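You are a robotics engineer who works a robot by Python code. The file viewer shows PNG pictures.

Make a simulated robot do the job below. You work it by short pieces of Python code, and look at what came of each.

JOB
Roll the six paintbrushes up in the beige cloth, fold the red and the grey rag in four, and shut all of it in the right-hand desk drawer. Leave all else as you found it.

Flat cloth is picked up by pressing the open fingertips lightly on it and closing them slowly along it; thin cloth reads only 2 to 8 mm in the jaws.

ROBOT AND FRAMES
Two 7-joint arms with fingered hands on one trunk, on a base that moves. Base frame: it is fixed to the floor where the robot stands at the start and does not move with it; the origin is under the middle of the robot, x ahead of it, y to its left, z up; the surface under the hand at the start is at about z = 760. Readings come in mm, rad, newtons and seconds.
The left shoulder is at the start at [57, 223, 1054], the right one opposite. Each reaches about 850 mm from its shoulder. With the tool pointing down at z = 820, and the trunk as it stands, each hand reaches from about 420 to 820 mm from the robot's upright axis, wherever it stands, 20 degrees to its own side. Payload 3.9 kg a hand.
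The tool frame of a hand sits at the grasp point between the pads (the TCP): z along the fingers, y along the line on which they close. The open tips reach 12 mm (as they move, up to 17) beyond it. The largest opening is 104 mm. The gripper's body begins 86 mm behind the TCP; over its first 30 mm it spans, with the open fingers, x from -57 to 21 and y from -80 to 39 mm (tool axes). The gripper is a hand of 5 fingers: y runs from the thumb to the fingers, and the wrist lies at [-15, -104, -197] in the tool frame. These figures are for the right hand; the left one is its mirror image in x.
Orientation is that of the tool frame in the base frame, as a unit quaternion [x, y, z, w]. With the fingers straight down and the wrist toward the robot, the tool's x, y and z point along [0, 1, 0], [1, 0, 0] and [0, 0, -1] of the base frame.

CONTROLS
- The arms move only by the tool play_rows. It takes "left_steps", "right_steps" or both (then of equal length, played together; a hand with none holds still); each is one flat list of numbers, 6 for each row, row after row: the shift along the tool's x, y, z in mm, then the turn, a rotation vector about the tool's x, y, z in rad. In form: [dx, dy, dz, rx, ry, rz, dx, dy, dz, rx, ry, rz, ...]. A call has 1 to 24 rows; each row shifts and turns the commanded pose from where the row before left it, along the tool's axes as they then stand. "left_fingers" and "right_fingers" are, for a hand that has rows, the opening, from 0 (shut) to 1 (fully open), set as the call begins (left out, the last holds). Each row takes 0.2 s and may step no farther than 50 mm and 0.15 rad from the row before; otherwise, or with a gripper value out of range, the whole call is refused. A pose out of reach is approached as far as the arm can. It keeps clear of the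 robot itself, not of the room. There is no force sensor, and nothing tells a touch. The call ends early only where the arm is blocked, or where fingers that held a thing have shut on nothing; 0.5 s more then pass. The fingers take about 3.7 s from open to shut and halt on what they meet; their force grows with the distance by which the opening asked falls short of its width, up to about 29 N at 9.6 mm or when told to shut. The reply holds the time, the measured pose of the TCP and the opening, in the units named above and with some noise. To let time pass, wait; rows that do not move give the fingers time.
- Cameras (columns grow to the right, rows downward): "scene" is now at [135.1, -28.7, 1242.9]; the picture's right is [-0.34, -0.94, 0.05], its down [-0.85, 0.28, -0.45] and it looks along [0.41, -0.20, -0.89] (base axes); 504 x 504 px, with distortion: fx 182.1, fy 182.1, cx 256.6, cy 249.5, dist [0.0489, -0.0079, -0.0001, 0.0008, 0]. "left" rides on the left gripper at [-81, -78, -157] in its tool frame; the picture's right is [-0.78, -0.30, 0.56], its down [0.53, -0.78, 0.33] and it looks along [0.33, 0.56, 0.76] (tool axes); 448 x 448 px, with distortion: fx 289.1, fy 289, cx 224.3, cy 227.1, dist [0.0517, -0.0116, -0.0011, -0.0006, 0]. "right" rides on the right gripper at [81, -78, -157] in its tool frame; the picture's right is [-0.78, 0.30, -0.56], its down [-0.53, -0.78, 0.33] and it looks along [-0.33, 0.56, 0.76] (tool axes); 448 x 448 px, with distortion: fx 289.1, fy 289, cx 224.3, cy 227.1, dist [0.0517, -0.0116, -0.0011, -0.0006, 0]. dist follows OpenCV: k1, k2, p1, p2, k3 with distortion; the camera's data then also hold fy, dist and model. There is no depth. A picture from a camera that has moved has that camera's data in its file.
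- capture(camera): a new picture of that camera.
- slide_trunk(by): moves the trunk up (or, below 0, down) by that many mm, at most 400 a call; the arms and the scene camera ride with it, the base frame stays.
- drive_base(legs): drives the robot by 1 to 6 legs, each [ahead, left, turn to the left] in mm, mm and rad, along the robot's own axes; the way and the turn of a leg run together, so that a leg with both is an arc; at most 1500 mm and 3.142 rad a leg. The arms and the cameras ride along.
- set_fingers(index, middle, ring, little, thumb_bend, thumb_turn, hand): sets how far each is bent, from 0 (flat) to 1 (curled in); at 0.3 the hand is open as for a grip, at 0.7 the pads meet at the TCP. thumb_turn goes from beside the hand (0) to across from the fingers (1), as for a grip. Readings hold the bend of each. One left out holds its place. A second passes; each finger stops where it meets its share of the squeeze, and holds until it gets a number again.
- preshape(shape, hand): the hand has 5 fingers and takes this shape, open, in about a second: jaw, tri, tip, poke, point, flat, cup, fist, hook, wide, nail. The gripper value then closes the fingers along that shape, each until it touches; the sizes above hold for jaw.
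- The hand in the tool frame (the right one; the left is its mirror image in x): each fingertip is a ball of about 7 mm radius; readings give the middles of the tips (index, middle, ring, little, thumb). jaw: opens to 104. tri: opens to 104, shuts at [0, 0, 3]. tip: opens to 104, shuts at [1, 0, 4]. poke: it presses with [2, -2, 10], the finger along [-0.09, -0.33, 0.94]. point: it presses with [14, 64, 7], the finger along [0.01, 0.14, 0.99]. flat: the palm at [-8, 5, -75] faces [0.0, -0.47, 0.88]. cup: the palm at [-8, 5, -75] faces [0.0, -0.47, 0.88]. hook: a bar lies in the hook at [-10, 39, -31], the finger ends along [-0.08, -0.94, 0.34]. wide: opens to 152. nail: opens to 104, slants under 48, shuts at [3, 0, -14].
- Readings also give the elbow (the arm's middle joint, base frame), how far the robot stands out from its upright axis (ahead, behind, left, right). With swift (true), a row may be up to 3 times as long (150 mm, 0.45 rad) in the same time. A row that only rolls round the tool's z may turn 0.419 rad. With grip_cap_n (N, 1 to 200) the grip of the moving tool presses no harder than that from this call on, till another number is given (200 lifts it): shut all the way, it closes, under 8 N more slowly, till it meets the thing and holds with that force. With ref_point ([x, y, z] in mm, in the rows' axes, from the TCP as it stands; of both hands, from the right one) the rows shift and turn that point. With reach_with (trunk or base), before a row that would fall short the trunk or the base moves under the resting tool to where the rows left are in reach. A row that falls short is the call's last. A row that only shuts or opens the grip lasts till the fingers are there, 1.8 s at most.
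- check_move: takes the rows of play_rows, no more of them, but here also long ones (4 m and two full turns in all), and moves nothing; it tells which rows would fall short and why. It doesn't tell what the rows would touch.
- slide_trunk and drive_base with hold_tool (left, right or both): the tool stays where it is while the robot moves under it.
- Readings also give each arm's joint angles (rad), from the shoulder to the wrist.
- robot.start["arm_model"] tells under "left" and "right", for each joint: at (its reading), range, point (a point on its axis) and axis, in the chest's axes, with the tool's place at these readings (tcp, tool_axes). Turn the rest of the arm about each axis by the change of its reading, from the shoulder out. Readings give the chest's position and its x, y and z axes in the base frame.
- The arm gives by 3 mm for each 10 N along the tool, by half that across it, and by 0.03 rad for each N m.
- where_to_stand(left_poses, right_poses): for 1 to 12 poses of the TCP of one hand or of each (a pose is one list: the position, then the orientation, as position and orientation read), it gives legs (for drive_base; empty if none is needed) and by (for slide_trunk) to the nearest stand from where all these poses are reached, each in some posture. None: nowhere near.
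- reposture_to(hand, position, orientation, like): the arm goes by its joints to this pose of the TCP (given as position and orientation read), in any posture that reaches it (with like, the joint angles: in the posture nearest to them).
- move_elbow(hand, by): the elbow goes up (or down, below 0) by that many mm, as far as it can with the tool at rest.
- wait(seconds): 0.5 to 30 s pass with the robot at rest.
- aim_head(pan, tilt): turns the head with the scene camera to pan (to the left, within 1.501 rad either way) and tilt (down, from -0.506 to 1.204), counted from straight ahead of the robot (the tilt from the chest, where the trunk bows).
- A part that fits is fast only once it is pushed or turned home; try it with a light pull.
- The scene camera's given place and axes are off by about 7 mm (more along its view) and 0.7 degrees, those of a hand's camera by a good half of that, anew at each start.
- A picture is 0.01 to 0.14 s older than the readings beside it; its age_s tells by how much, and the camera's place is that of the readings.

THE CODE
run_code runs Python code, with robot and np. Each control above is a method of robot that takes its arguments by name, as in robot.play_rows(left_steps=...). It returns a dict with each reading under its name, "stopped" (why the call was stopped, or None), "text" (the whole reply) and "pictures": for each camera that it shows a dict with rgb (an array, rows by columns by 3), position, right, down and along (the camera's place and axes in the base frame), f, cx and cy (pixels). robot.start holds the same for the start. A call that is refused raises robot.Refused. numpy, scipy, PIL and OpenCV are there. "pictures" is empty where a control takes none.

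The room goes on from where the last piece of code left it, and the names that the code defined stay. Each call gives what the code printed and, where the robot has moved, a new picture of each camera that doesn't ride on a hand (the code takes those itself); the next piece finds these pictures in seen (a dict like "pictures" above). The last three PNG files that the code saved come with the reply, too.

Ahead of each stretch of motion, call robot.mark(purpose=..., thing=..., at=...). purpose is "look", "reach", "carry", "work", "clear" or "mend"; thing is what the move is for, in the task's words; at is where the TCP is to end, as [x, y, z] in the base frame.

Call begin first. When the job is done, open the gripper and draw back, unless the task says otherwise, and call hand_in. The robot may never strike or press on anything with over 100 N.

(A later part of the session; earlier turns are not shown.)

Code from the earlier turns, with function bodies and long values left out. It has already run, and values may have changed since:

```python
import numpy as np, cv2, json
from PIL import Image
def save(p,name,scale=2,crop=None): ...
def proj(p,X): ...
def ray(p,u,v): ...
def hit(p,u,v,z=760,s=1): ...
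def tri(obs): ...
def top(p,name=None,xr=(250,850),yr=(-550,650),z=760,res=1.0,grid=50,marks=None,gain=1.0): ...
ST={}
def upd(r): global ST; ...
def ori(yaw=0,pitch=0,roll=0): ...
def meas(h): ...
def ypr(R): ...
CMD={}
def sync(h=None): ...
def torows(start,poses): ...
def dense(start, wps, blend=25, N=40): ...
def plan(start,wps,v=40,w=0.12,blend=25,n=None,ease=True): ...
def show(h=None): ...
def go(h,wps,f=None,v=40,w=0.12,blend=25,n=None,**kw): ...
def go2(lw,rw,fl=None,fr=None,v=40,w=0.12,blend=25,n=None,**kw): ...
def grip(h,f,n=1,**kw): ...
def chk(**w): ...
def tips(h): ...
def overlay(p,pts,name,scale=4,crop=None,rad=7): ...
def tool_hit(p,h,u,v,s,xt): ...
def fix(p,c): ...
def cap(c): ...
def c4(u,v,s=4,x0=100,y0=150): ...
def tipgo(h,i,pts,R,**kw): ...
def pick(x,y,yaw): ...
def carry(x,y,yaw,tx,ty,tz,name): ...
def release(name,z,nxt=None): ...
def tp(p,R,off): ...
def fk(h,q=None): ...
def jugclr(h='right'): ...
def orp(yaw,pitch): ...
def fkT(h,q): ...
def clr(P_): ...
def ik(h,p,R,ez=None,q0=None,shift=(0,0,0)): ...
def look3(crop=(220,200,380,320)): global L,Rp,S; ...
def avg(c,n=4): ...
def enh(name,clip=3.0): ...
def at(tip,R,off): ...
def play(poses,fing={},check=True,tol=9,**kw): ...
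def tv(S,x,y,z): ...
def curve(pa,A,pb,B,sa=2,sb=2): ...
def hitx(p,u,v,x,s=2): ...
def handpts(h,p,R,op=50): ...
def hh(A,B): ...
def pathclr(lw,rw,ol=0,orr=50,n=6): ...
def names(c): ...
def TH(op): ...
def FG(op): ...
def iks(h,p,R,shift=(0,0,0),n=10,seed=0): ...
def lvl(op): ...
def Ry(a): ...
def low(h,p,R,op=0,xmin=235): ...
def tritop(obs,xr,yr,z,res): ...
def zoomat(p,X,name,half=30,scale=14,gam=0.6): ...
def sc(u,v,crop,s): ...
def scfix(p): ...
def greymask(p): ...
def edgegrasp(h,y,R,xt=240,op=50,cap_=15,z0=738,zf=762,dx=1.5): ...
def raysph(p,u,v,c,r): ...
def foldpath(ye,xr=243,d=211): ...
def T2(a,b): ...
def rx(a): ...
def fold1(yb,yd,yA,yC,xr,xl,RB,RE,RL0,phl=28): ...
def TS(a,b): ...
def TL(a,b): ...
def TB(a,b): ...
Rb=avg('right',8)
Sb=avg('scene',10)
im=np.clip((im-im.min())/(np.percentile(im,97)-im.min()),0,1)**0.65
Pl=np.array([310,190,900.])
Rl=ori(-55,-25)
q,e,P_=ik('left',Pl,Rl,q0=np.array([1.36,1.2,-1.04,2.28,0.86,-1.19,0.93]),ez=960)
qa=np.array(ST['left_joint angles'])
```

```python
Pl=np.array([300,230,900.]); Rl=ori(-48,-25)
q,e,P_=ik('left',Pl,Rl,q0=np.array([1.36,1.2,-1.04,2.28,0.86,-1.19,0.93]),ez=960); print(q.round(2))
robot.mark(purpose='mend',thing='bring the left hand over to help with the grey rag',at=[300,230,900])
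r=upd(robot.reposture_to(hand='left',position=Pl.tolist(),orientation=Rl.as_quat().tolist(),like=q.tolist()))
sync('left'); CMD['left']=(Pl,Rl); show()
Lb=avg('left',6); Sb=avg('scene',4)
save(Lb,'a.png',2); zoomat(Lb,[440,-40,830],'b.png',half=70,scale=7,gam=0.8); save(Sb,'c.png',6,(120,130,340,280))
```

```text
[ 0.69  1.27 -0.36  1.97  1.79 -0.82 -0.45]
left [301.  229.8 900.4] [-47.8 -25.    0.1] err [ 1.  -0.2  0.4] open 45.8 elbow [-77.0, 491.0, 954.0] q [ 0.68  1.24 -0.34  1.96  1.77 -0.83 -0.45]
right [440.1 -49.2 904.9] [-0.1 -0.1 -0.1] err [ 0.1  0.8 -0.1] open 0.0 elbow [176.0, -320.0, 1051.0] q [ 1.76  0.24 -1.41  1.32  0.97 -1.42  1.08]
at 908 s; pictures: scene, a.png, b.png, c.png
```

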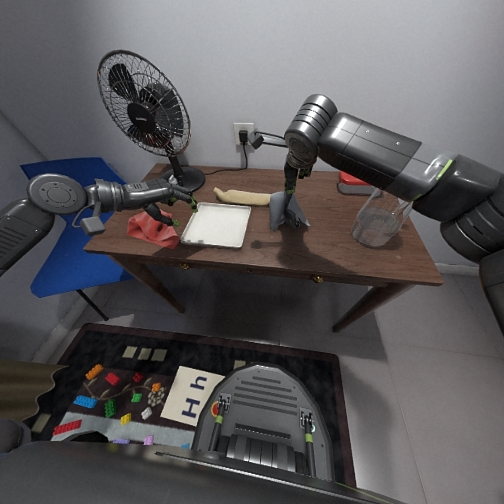

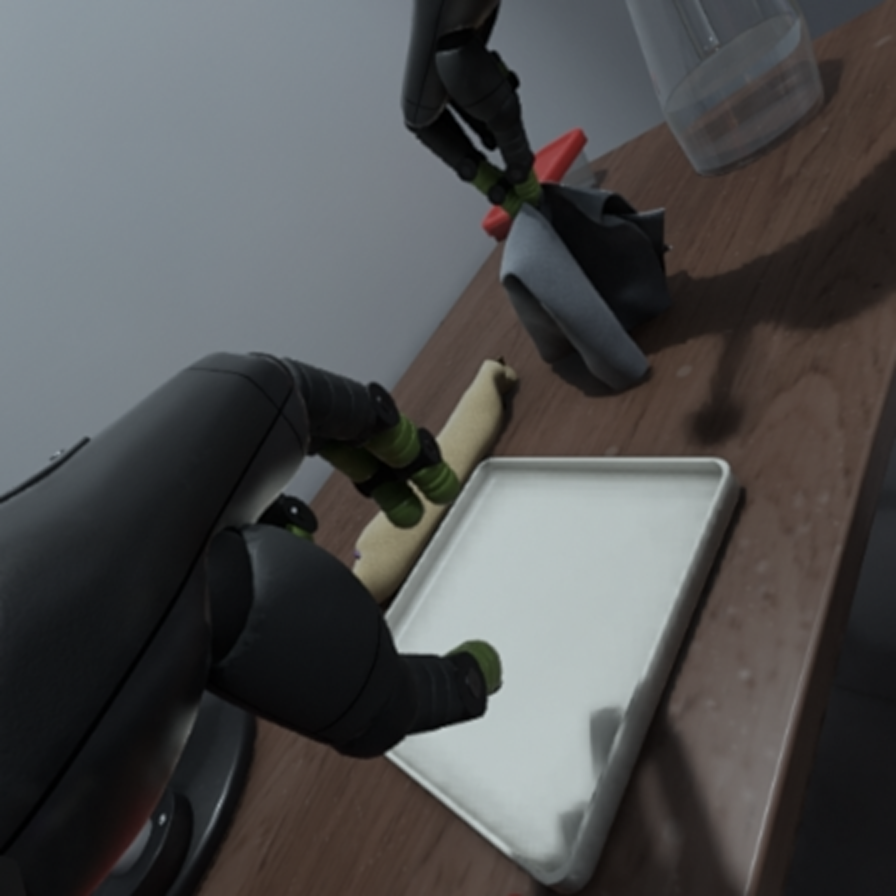

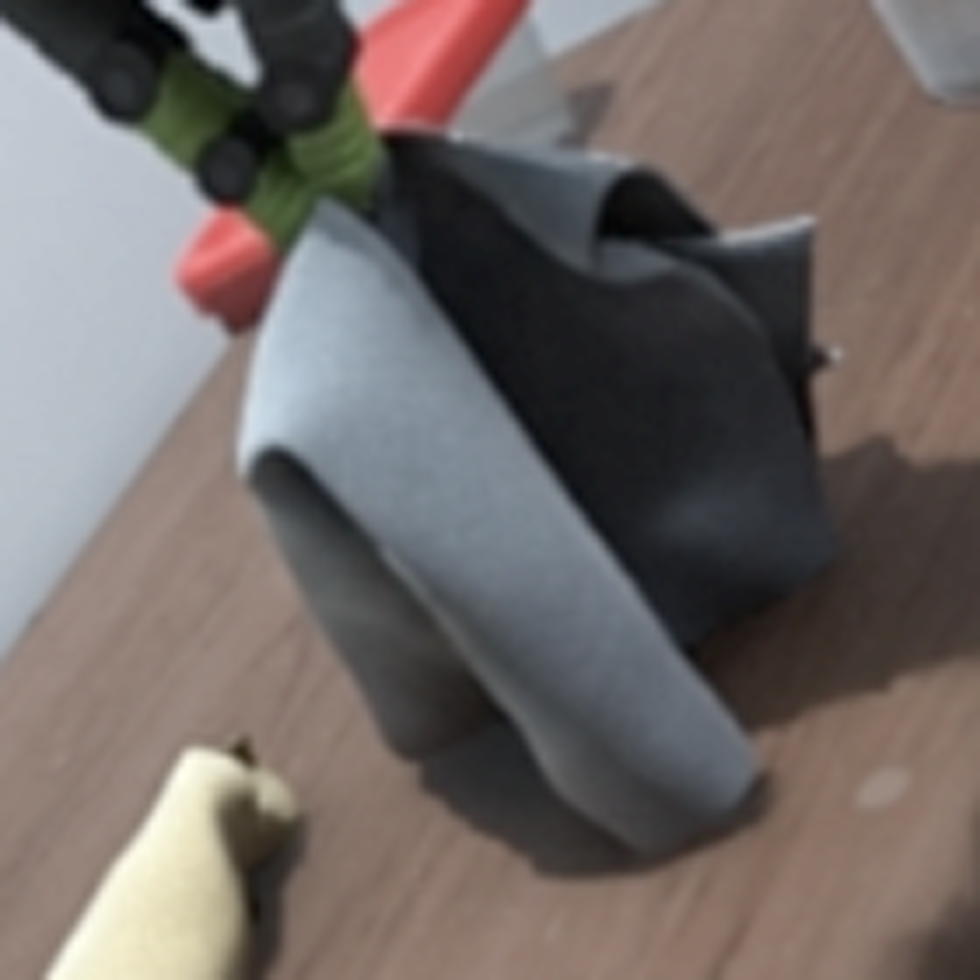

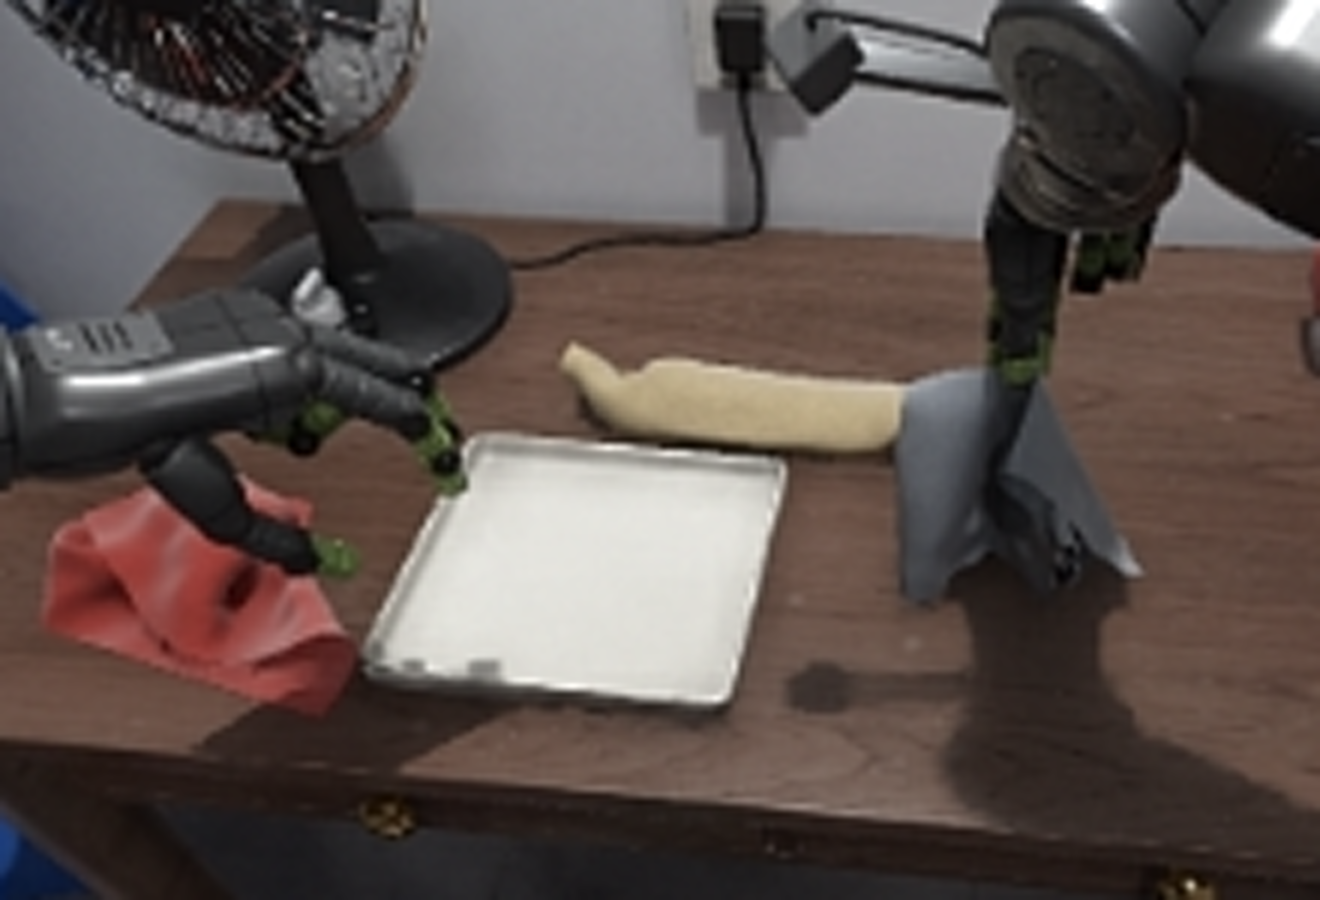

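```python
W1=[(np.array([436,-54,930.]),ori(0,0)),(np.array([230,-118,932.]),ori(0,0)),(np.array([208,-120,875.]),ori(0,0))]
W2=[(np.array([260,-120,866.]),ori(0,0)),(np.array([302,-120,846.]),ori(0,4)),(np.array([345,-120,806.]),ori(0,8)),(np.array([362,-120,782.]),ori(0,10))]
lw=[(np.array([270,170,880.]),ori(-55,-30))]
r=chk(right=W1+W2)
q=None
for p,R in W1+W2: q,e,P_=ik('right',p,R,q0=q); print(q.round(2),round(e,1),P_[3].round(),clr(P_))
if 'fall short' not in r['text']:
    robot.mark(purpose='mend',thing='carry the grey rag to the desk edge to smooth it',at=[208,-120,875])
    go('right',W1,v=[12,22,14],blend=20)
    show('right')
    Lb=avg('left',4); Sb=avg('scene',6); Rb=avg('right',4)
    save(Lb,'a.png',2); save(Rb,'b.png',2); save(Sb,'c.png',8,(250,190,370,320))
```

```text
every row is in reach
right fingertips at the last pose, as now bent (base frame): [[362.0, -110.0, 778.0], [362.0, -129.0, 777.0], [368.0, -145.0, 848.0], [369.0, -156.0, 853.0], [356.0, -119.0, 780.0]]
[ 1.81  0.26 -1.38  1.36  1.01 -1.47  1.07] 0.0 [ 180. -324. 1065.] 124
[ 1.82  0.61 -1.32  2.26  1.15 -1.78  1.54] 0.0 [ 138. -430. 1069.] 194
[ 1.72  0.63 -1.42  2.37  1.   -1.76  1.64] 0.0 [ 136. -434. 1037.] 185
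[ 1.7   0.63 -1.44  2.2   0.94 -1.65  1.51] 0.0 [ 135. -436. 1032.] 167
[ 1.67  0.6  -1.45  2.    0.97 -1.55  1.37] 0.0 [ 139. -428. 1024.] 139
[ 1.61  0.55 -1.48  1.77  0.98 -1.44  1.24] 0.0 [ 147. -412. 1006.] 102
[ 1.58  0.51 -1.49  1.66  0.99 -1.39  1.18] 0.0 [ 150. -402.  996.] 86
right [ 207.3 -120.   874.9] [-0.1 -0.1 -0.1] err [-0.7  0.  -0.1] open 0.0 elbow [132.0, -435.0, 1033.0] q [ 1.7   0.62 -1.43  2.35  0.97 -1.76  1.64]
at 913 s; pictures: scene, a.png, b.png, c.png
```

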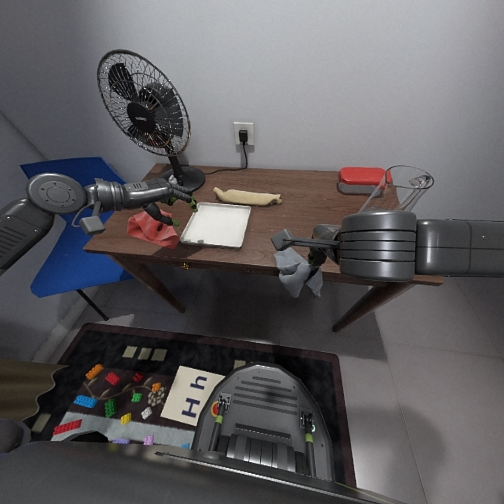

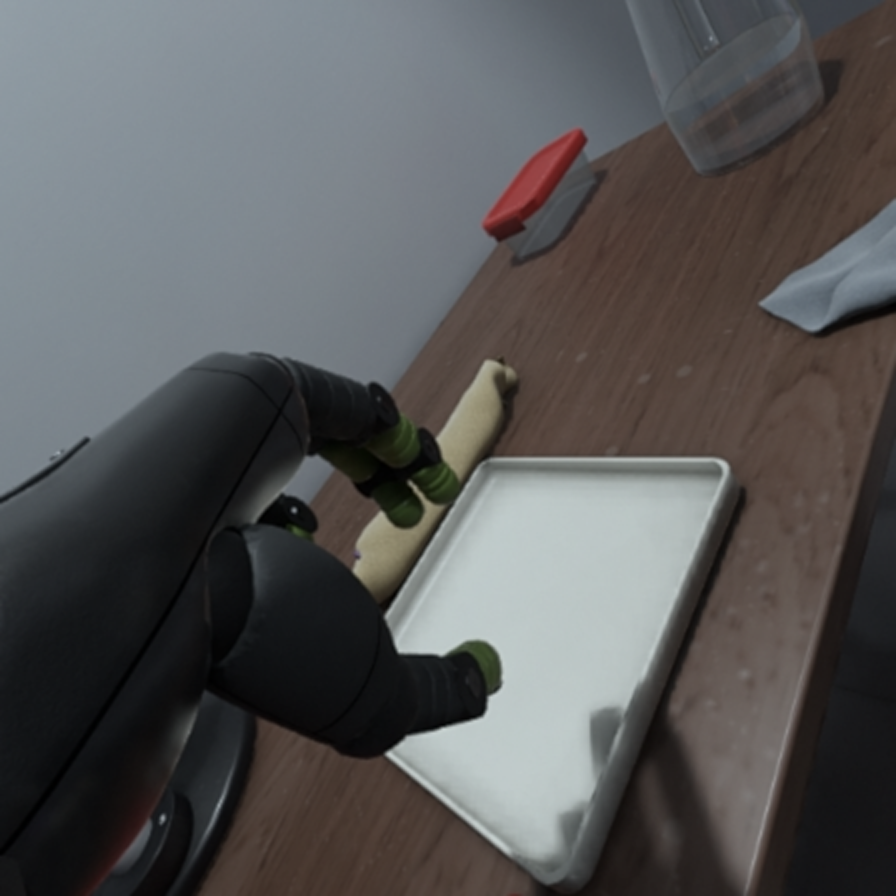

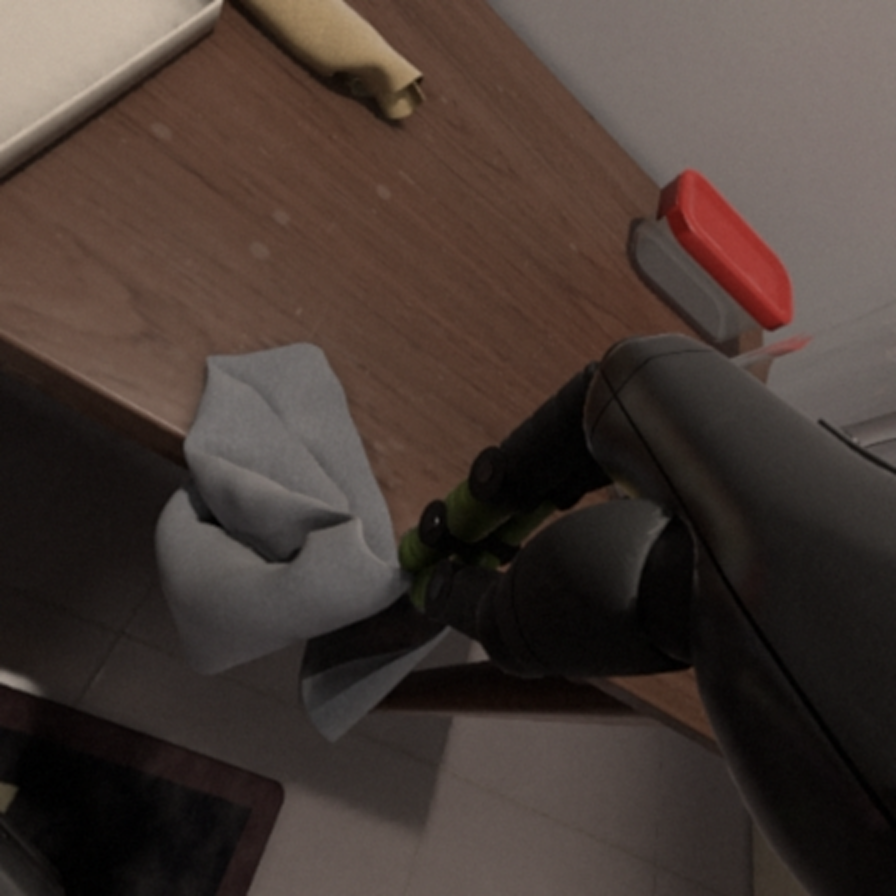

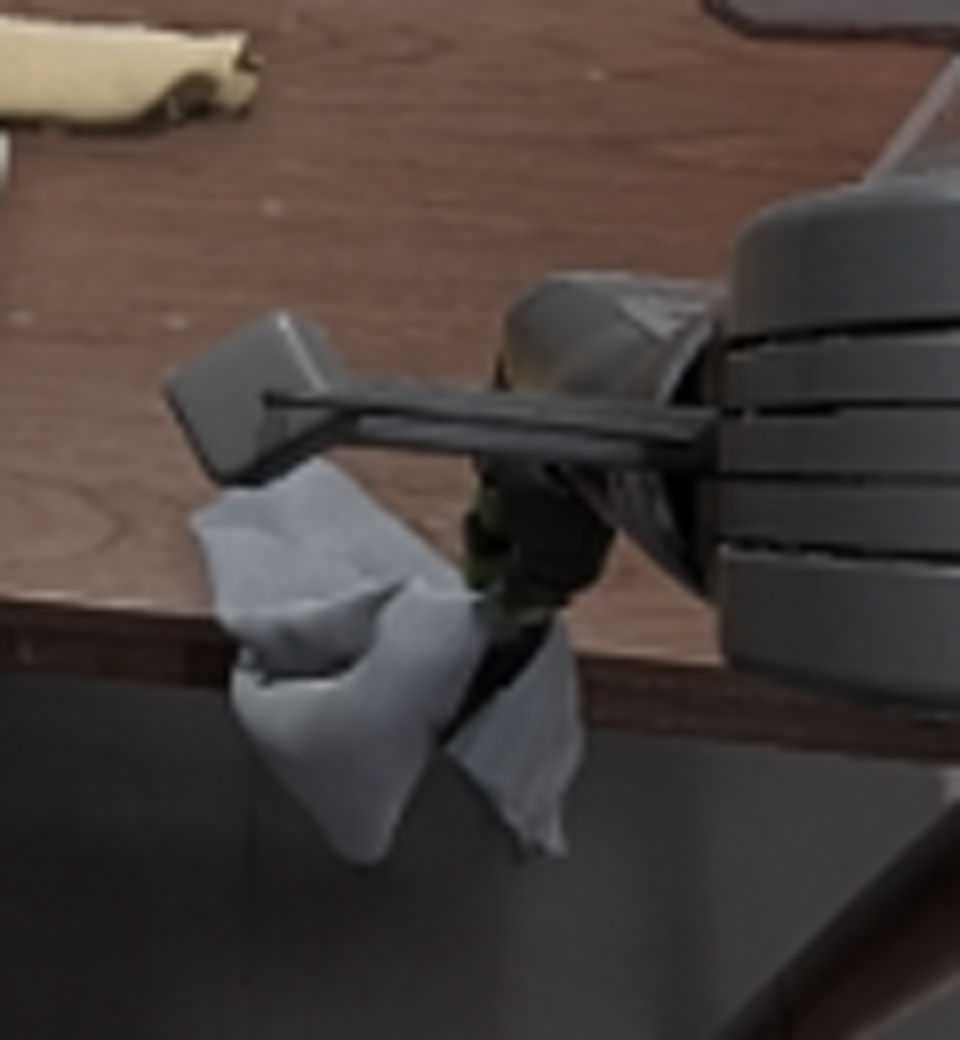

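```python
W1=[(np.array([225,-95,960.]),ori(5,0)),(np.array([235,-40,1035.]),ori(10,-5))]
lw=[(np.array([250,215,885.]),ori(-55,-35)),(np.array([190,190,850.]),ori(-60,-50))]
r=chk(right=W1,left=lw)
print(min(pathclr(lw,W1,46,0)))
if 'fall short' not in r['text']:
    robot.mark(purpose='mend',thing='hang the grey rag to find two corners',at=[235,-40,1035])
    go2(lw,W1,v=22,blend=20)
    show()
    Lb=avg('left',4); Sb=avg('scene',6); Rb=avg('right',4)
    save(Lb,'a.png',2); save(Rb,'b.png',2); save(Sb,'c.png',7,(230,170,370,320))
```

```text
every row is in reach
left fingertips at the last pose, as now bent (base frame): [[194.0, 167.0, 870.0], [209.0, 175.0, 870.0], [188.0, 243.0, 880.0], [195.0, 254.0, 884.0], [181.0, 205.0, 824.0]]
right fingertips at the last pose, as now bent (base frame): [[234.0, -31.0, 1031.0], [237.0, -50.0, 1030.0], [228.0, -67.0, 1100.0], [230.0, -78.0, 1105.0], [229.0, -41.0, 1031.0]]
245
left [190.3 189.7 850.6] [-60.2 -50.1   0.3] err [ 0.3 -0.3  0.6] open 45.8 elbow [-201.0, 440.0, 846.0] q [-0.18  0.88  0.29  2.1   2.26 -0.84 -1.26]
right [ 233.7  -40.  1035.5] [10.  -5.1  0.2] err [-1.3  0.   0.5] open 0.0 elbow [148.0, -369.0, 1140.0] q [ 2.04  0.39 -1.26  2.04  1.26 -1.74  1.41]
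at 917 s; pictures: scene, a.png, b.png, c.png
```

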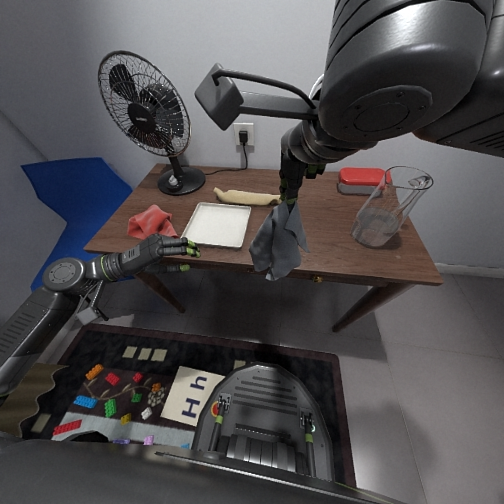

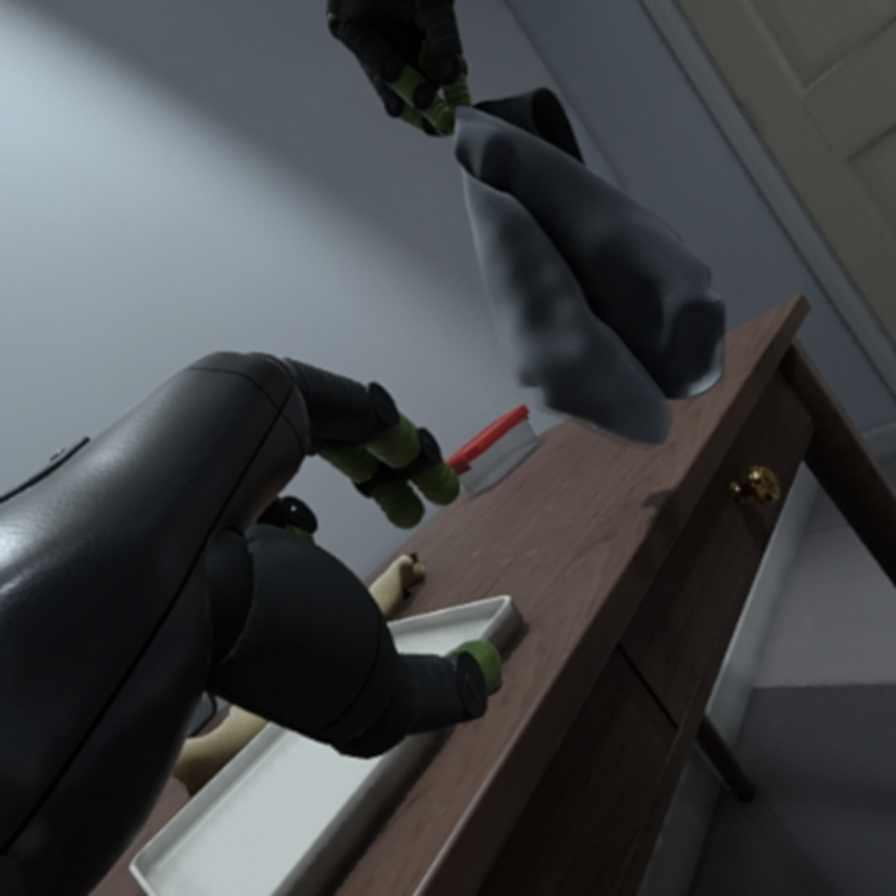

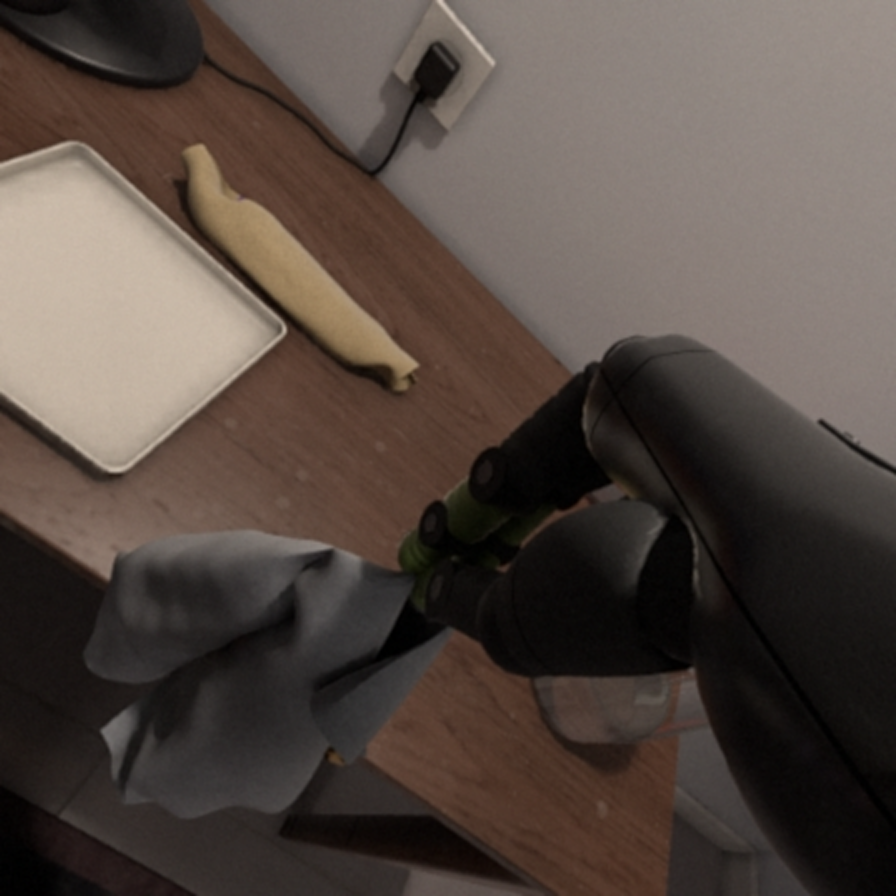

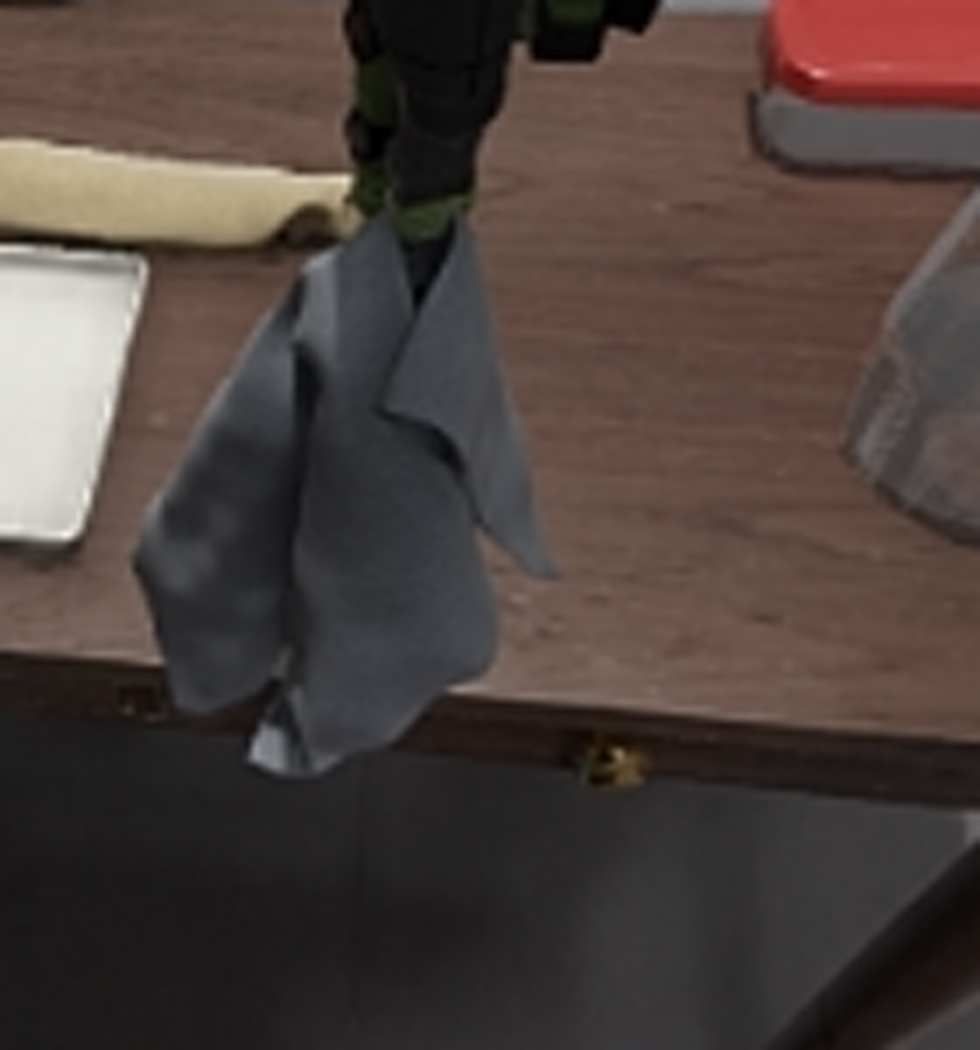

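```python
import time
time.sleep(2.5)
Lb=avg('left',3); Sb=avg('scene',3); Rb=avg('right',3)
save(Lb,'a.png',5,(200,30,390,240)); enh('a.png'); save(Rb,'b.png',5,(20,245,240,425)); enh('b.png'); save(Sb,'c.png',11,(240,192,320,290)); enh('c.png')
```

```text
at 917 s; pictures: a.png, b.png, c.png
```

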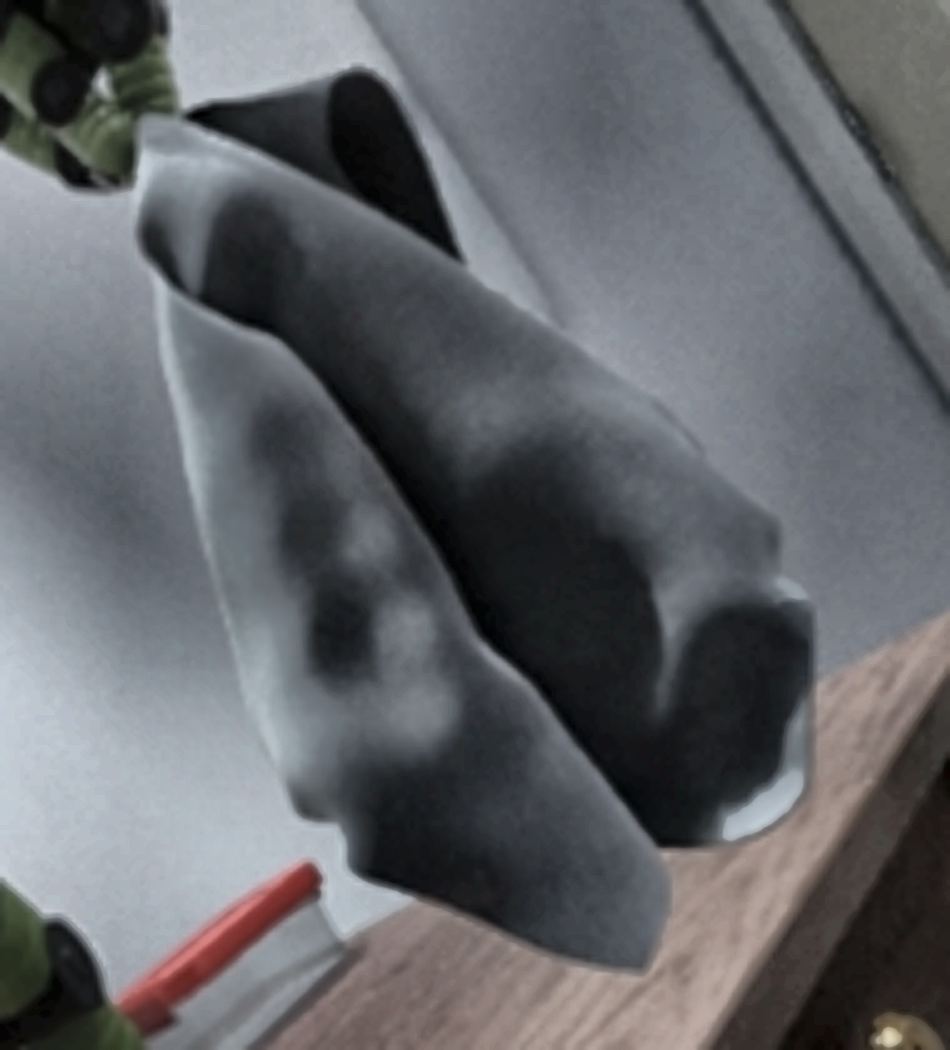

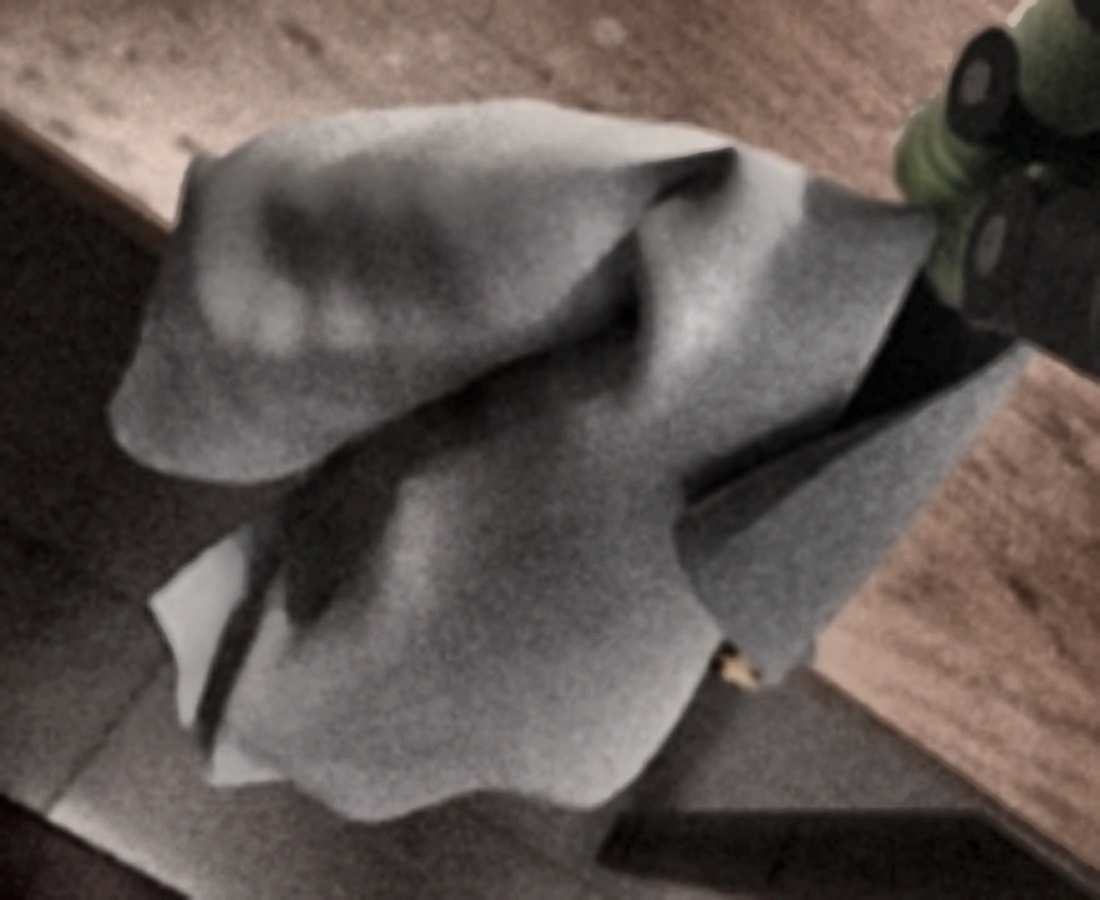

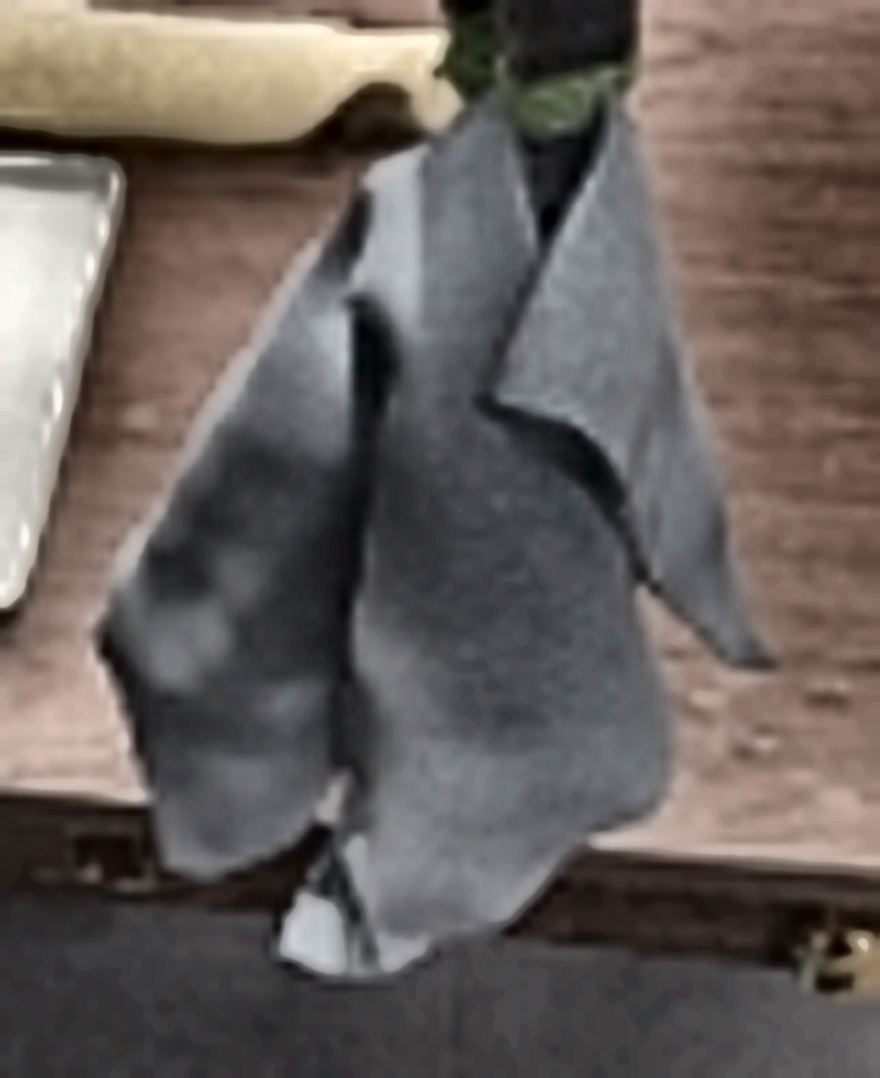

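```python
cl=(200,30,390,240); cr=(20,245,240,425); cs=(240,192,320,290); SF=scfix(Sb)
def T3(l=None,r=None,s=None):
    o=[]
    if l: o.append((Lb,*sc(*l,cl,5),1))
    if r: o.append((Rb,*sc(*r,cr,5),1))
    if s: o.append((SF,*sc(*s,cs,11),1))
    X,e=tri(o); return X.round(1),np.round(e,1),round(np.linalg.norm(X-meas('right')[0]))
print('far lobe tip',T3((640,970),(112,420),(185,872)))
print('far lobe shoulder',T3((300,800),(195,165),(100,630)))
print('near tip',T3((735,838),(150,600),(280,950)))
print('near tip2',T3((805,790),(215,780),(380,972)))
print('near 3',T3((780,540),(375,820),(480,930)))
print('A',T3(None,(770,690),(770,660)))
print('hood',T3((335,80),(680,520),(485,400)))
```

```text
far lobe tip (array([202.6,  22.8, 809.1]), array([4.7, 3.9, 6.2]), 237)
far lobe shoulder (array([229.2,  45.3, 878.3]), array([8.1, 1.8, 9.4]), 179)
near tip (array([180.4,  -4.6, 819.5]), array([7. , 3.1, 5.9]), 225)
near tip2 (array([170.9, -31.4, 819.6]), array([10.4, 11.8,  2.5]), 225)
near 3 (array([163.8, -52.6, 866.3]), array([2. , 1.9, 1.7]), 184)
A (array([208.1, -99.6, 905.5]), array([4.6, 4.6]), 145)
hood (array([ 186.1,  -35.1, 1003.6]), array([3.2, 5.1, 2.5]), 58)
at 917 s; pictures: none, as the robot has not moved
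```

```python
W=[(np.array([222,-66,950.]),ori(22,-3)),(np.array([300,-72,935.]),ori(25,0)),(np.array([378,-72,893.]),ori(22,3)),(np.array([432,-72,832.]),ori(15,5))]
r=chk(right=W)
q=None
for p,R in W: q,e,P_=ik('right',p,R,q0=q); print(q.round(2),round(e,1),P_[3].round(),clr(P_))
if 'fall short' not in r['text']:
    robot.mark(purpose='mend',thing='drape two corners of the grey rag over the desk edge',at=[432,-72,832])
    go('right',W,v=[20,18,16,12],blend=20)
    show('right')
    time.sleep(1.0)
    Lb=avg('left',4); Sb=avg('scene',6); Rb=avg('right',3)
    save(Lb,'a.png',4,(220,130,448,360)); enh('a.png'); save(Rb,'b.png',2); save(Sb,'c.png',10,(235,200,325,300))
```

```text
every row is in reach
right fingertips at the last pose, as now bent (base frame): [[430.0, -63.0, 828.0], [434.0, -81.0, 827.0], [439.0, -97.0, 898.0], [442.0, -107.0, 903.0], [425.0, -74.0, 830.0]]
[ 1.87  0.57 -1.32  2.24  1.17 -1.55  1.26] 0.0 [ 141. -419. 1083.] 199
[ 1.81  0.56 -1.35  1.95  1.19 -1.4   0.96] 0.0 [ 144. -418. 1066.] 165
[ 1.75  0.46 -1.41  1.62  1.16 -1.31  0.8 ] 0.0 [ 160. -387. 1047.] 115
[ 1.67  0.35 -1.46  1.35  1.09 -1.22  0.79] 0.0 [ 172. -352. 1021.] 76
right [431.3 -71.5 831.8] [15.   4.8 -0.1] err [-0.7  0.5 -0.2] open 0.0 elbow [167.0, -352.0, 1019.0] q [ 1.66  0.34 -1.47  1.34  1.08 -1.21  0.79]
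at 926 s; pictures: scene, a.png, b.png, c.png
```

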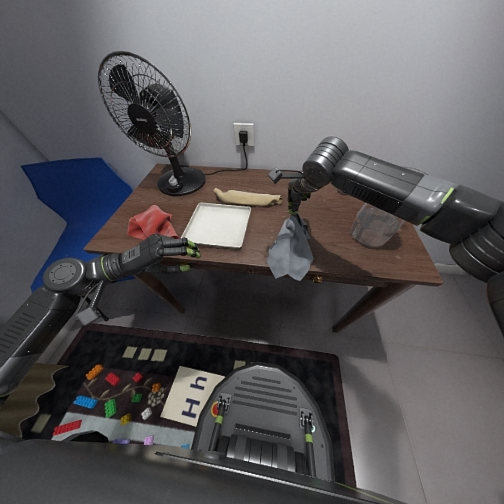

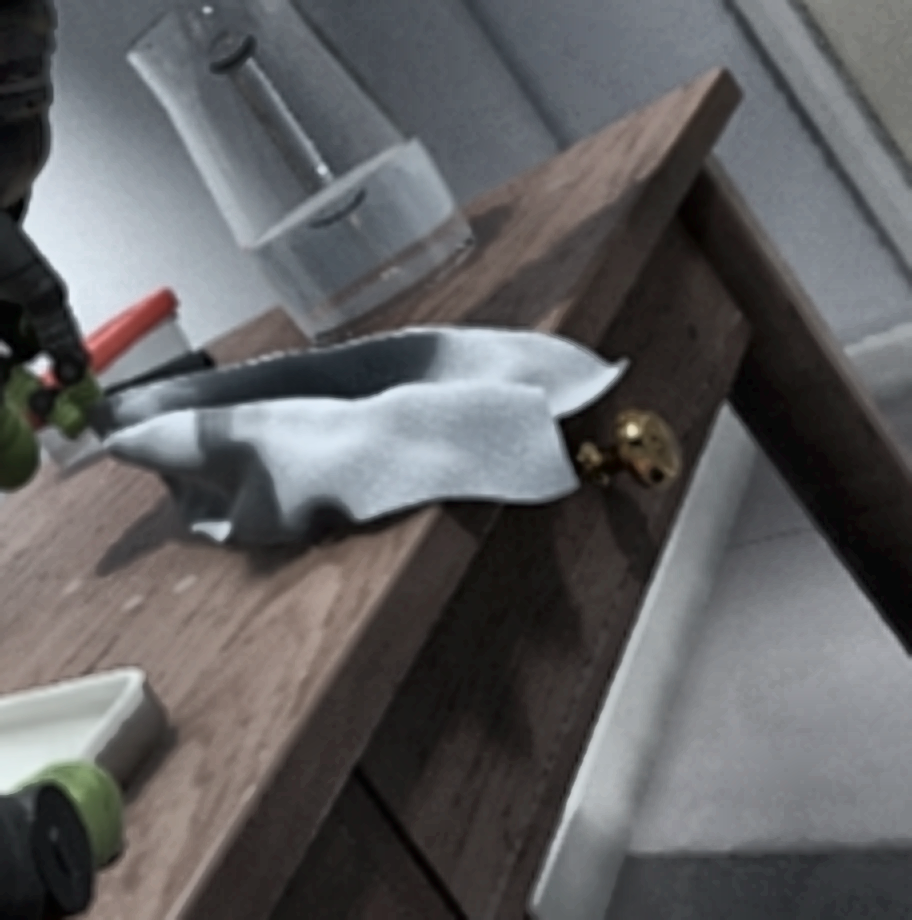

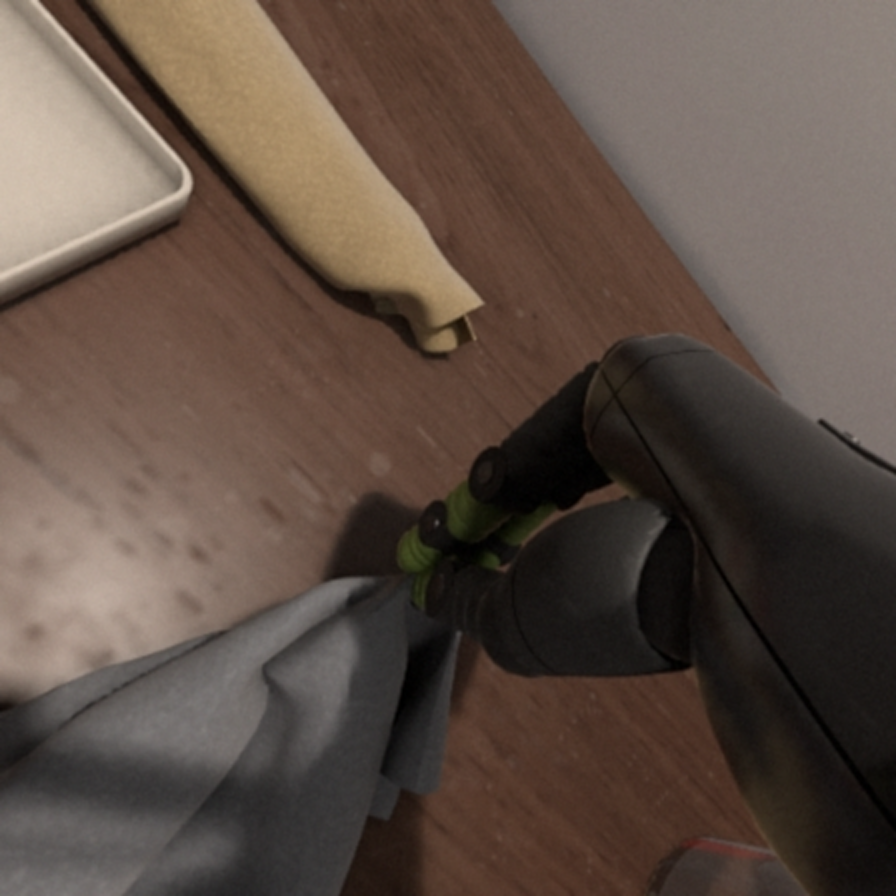

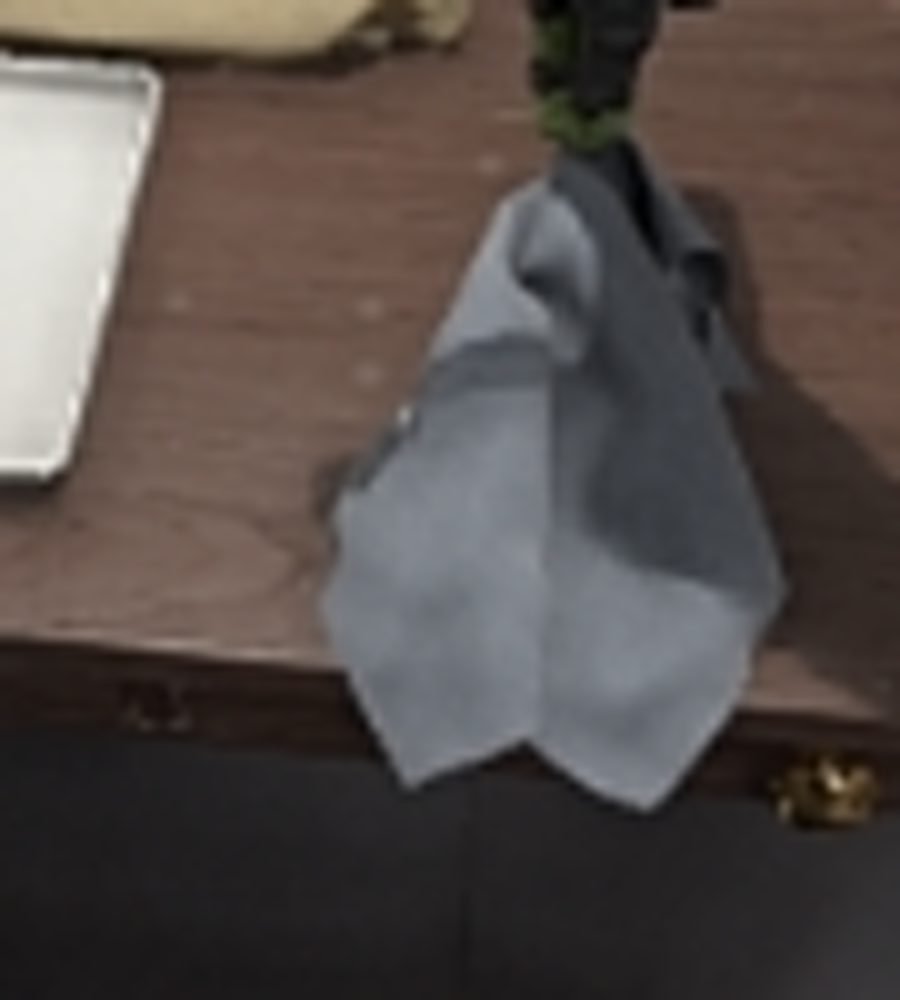

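```python
cl=(220,130,448,360); cs=(235,200,325,300); SF=scfix(Sb)
def T2(l,s):
    X,e=tri([(Lb,*sc(*l,cl,4),1),(SF,*sc(*s,cs,10),1)]); return X.round(1),np.round(e,1)
print('B',T2((580,485),(410,785)))
print('D',T2((625,362),(650,808)))
print('notch',T2((545,392),(528,742)))
print('left hem at edge',T2((440,503),(345,672)))
print('knob',T2((645,448),(825,795)))
zoomat(Lb,[215,-40,760],'a.png',half=45,scale=11,gam=0.8)
```

```text
B (array([223.9, -37.4, 739.9]), array([2.1, 2.1]))
D (array([ 223.4, -108.2,  747.1]), array([3., 3.]))
notch (array([233.1, -70.2, 760.7]), array([3., 3.]))
left hem at edge (array([251.7, -13.4, 758.3]), array([3.6, 3.6]))
knob (array([ 270.3, -176.5,  683.6]), array([3.2, 3.2]))
at 926 s; pictures: a.png
```

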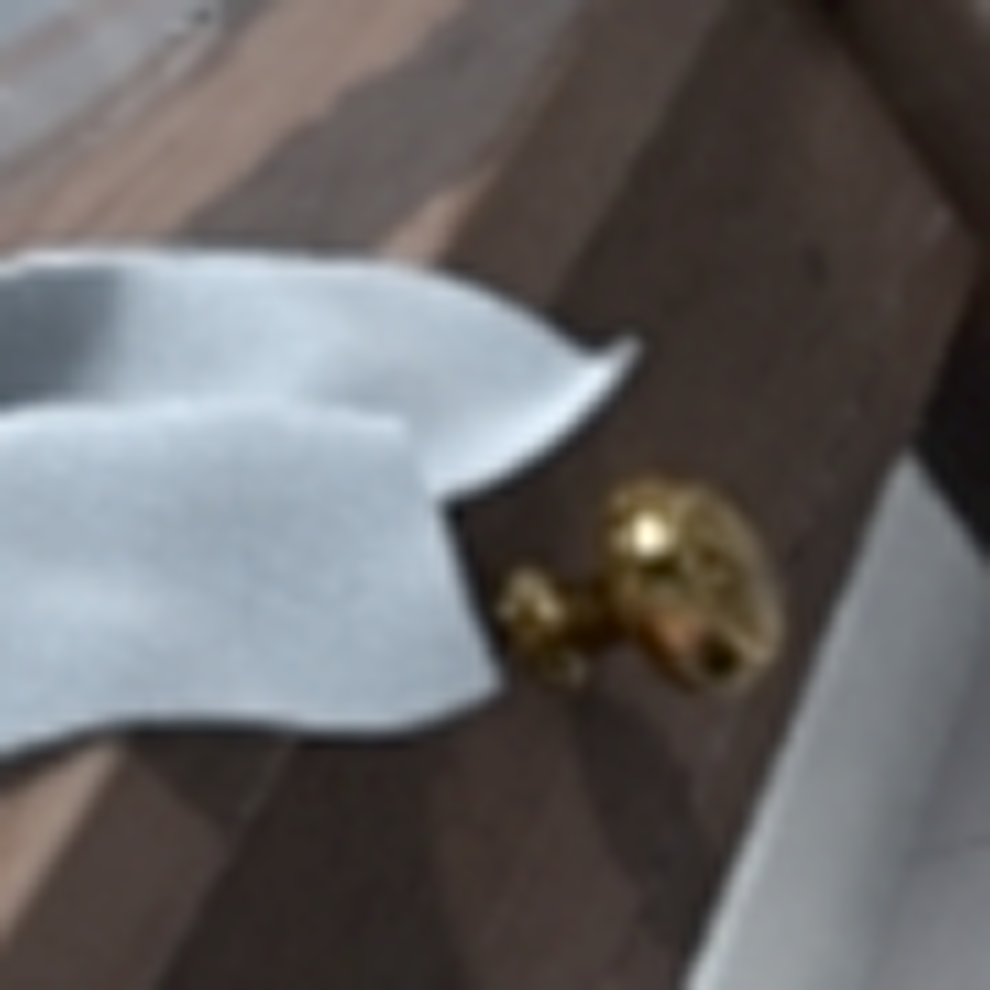

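```python
RBl=ori(-12,-63)
pre=at([200,-33,719],RBl,TH(54))
W=[(np.array([190,70,790.]),ori(-35,-56)),pre]
r=chk(left=W+[at([240,-40,721],RBl,TH(54)),at([240,-40,752],RBl,TH(54))])
q=None
for p,R in W: q,e,P_=ik('left',p,R,q0=q); print(q.round(2),round(e,1),P_[3].round(),P_[5].round())
if 'fall short' not in r['text']:
    robot.mark(purpose='reach',thing='left corner of the grey rag',at=[float(v) for v in pre[0].round()])
    go('left',W,f=0.53,v=32)
    show('left'); print(tips('left'))
    Lc=avg('left',4)
    save(Lc,'a.png',4,(130,130,390,390)); enh('a.png')
```

```text
every row is in reach
left fingertips at the last pose, as now bent (base frame): [[268.0, -54.0, 809.0], [271.0, -37.0, 809.0], [207.0, -7.0, 802.0], [202.0, 5.0, 805.0], [241.0, -40.0, 755.0]]
[-0.31  0.2  -0.01  2.35  1.34 -0.51 -1.09] 0.0 [-277.  250.  751.] [ 17. 210. 814.]
[-0.28 -0.03 -0.54  2.04  0.93  0.27 -1.22] 0.0 [-272.  165.  743.] [ -3.  26. 747.]
left [212.6 -35.9 750.5] [-12.5 -62.7   0.4] err [ 0.1 -0.2 -0.2] open 52.6 elbow [-192.0, 262.0, 728.0] q [-0.    0.29 -0.86  2.02  1.49  0.68 -1.55]
[[229.  -47.4 778.4]
 [233.4 -31.5 778.8]
 [166.4  -1.  770. ]
 [162.5  11.6 772.6]
 [199.8 -32.8 718.6]]
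at 934 s; pictures: scene, a.png
```

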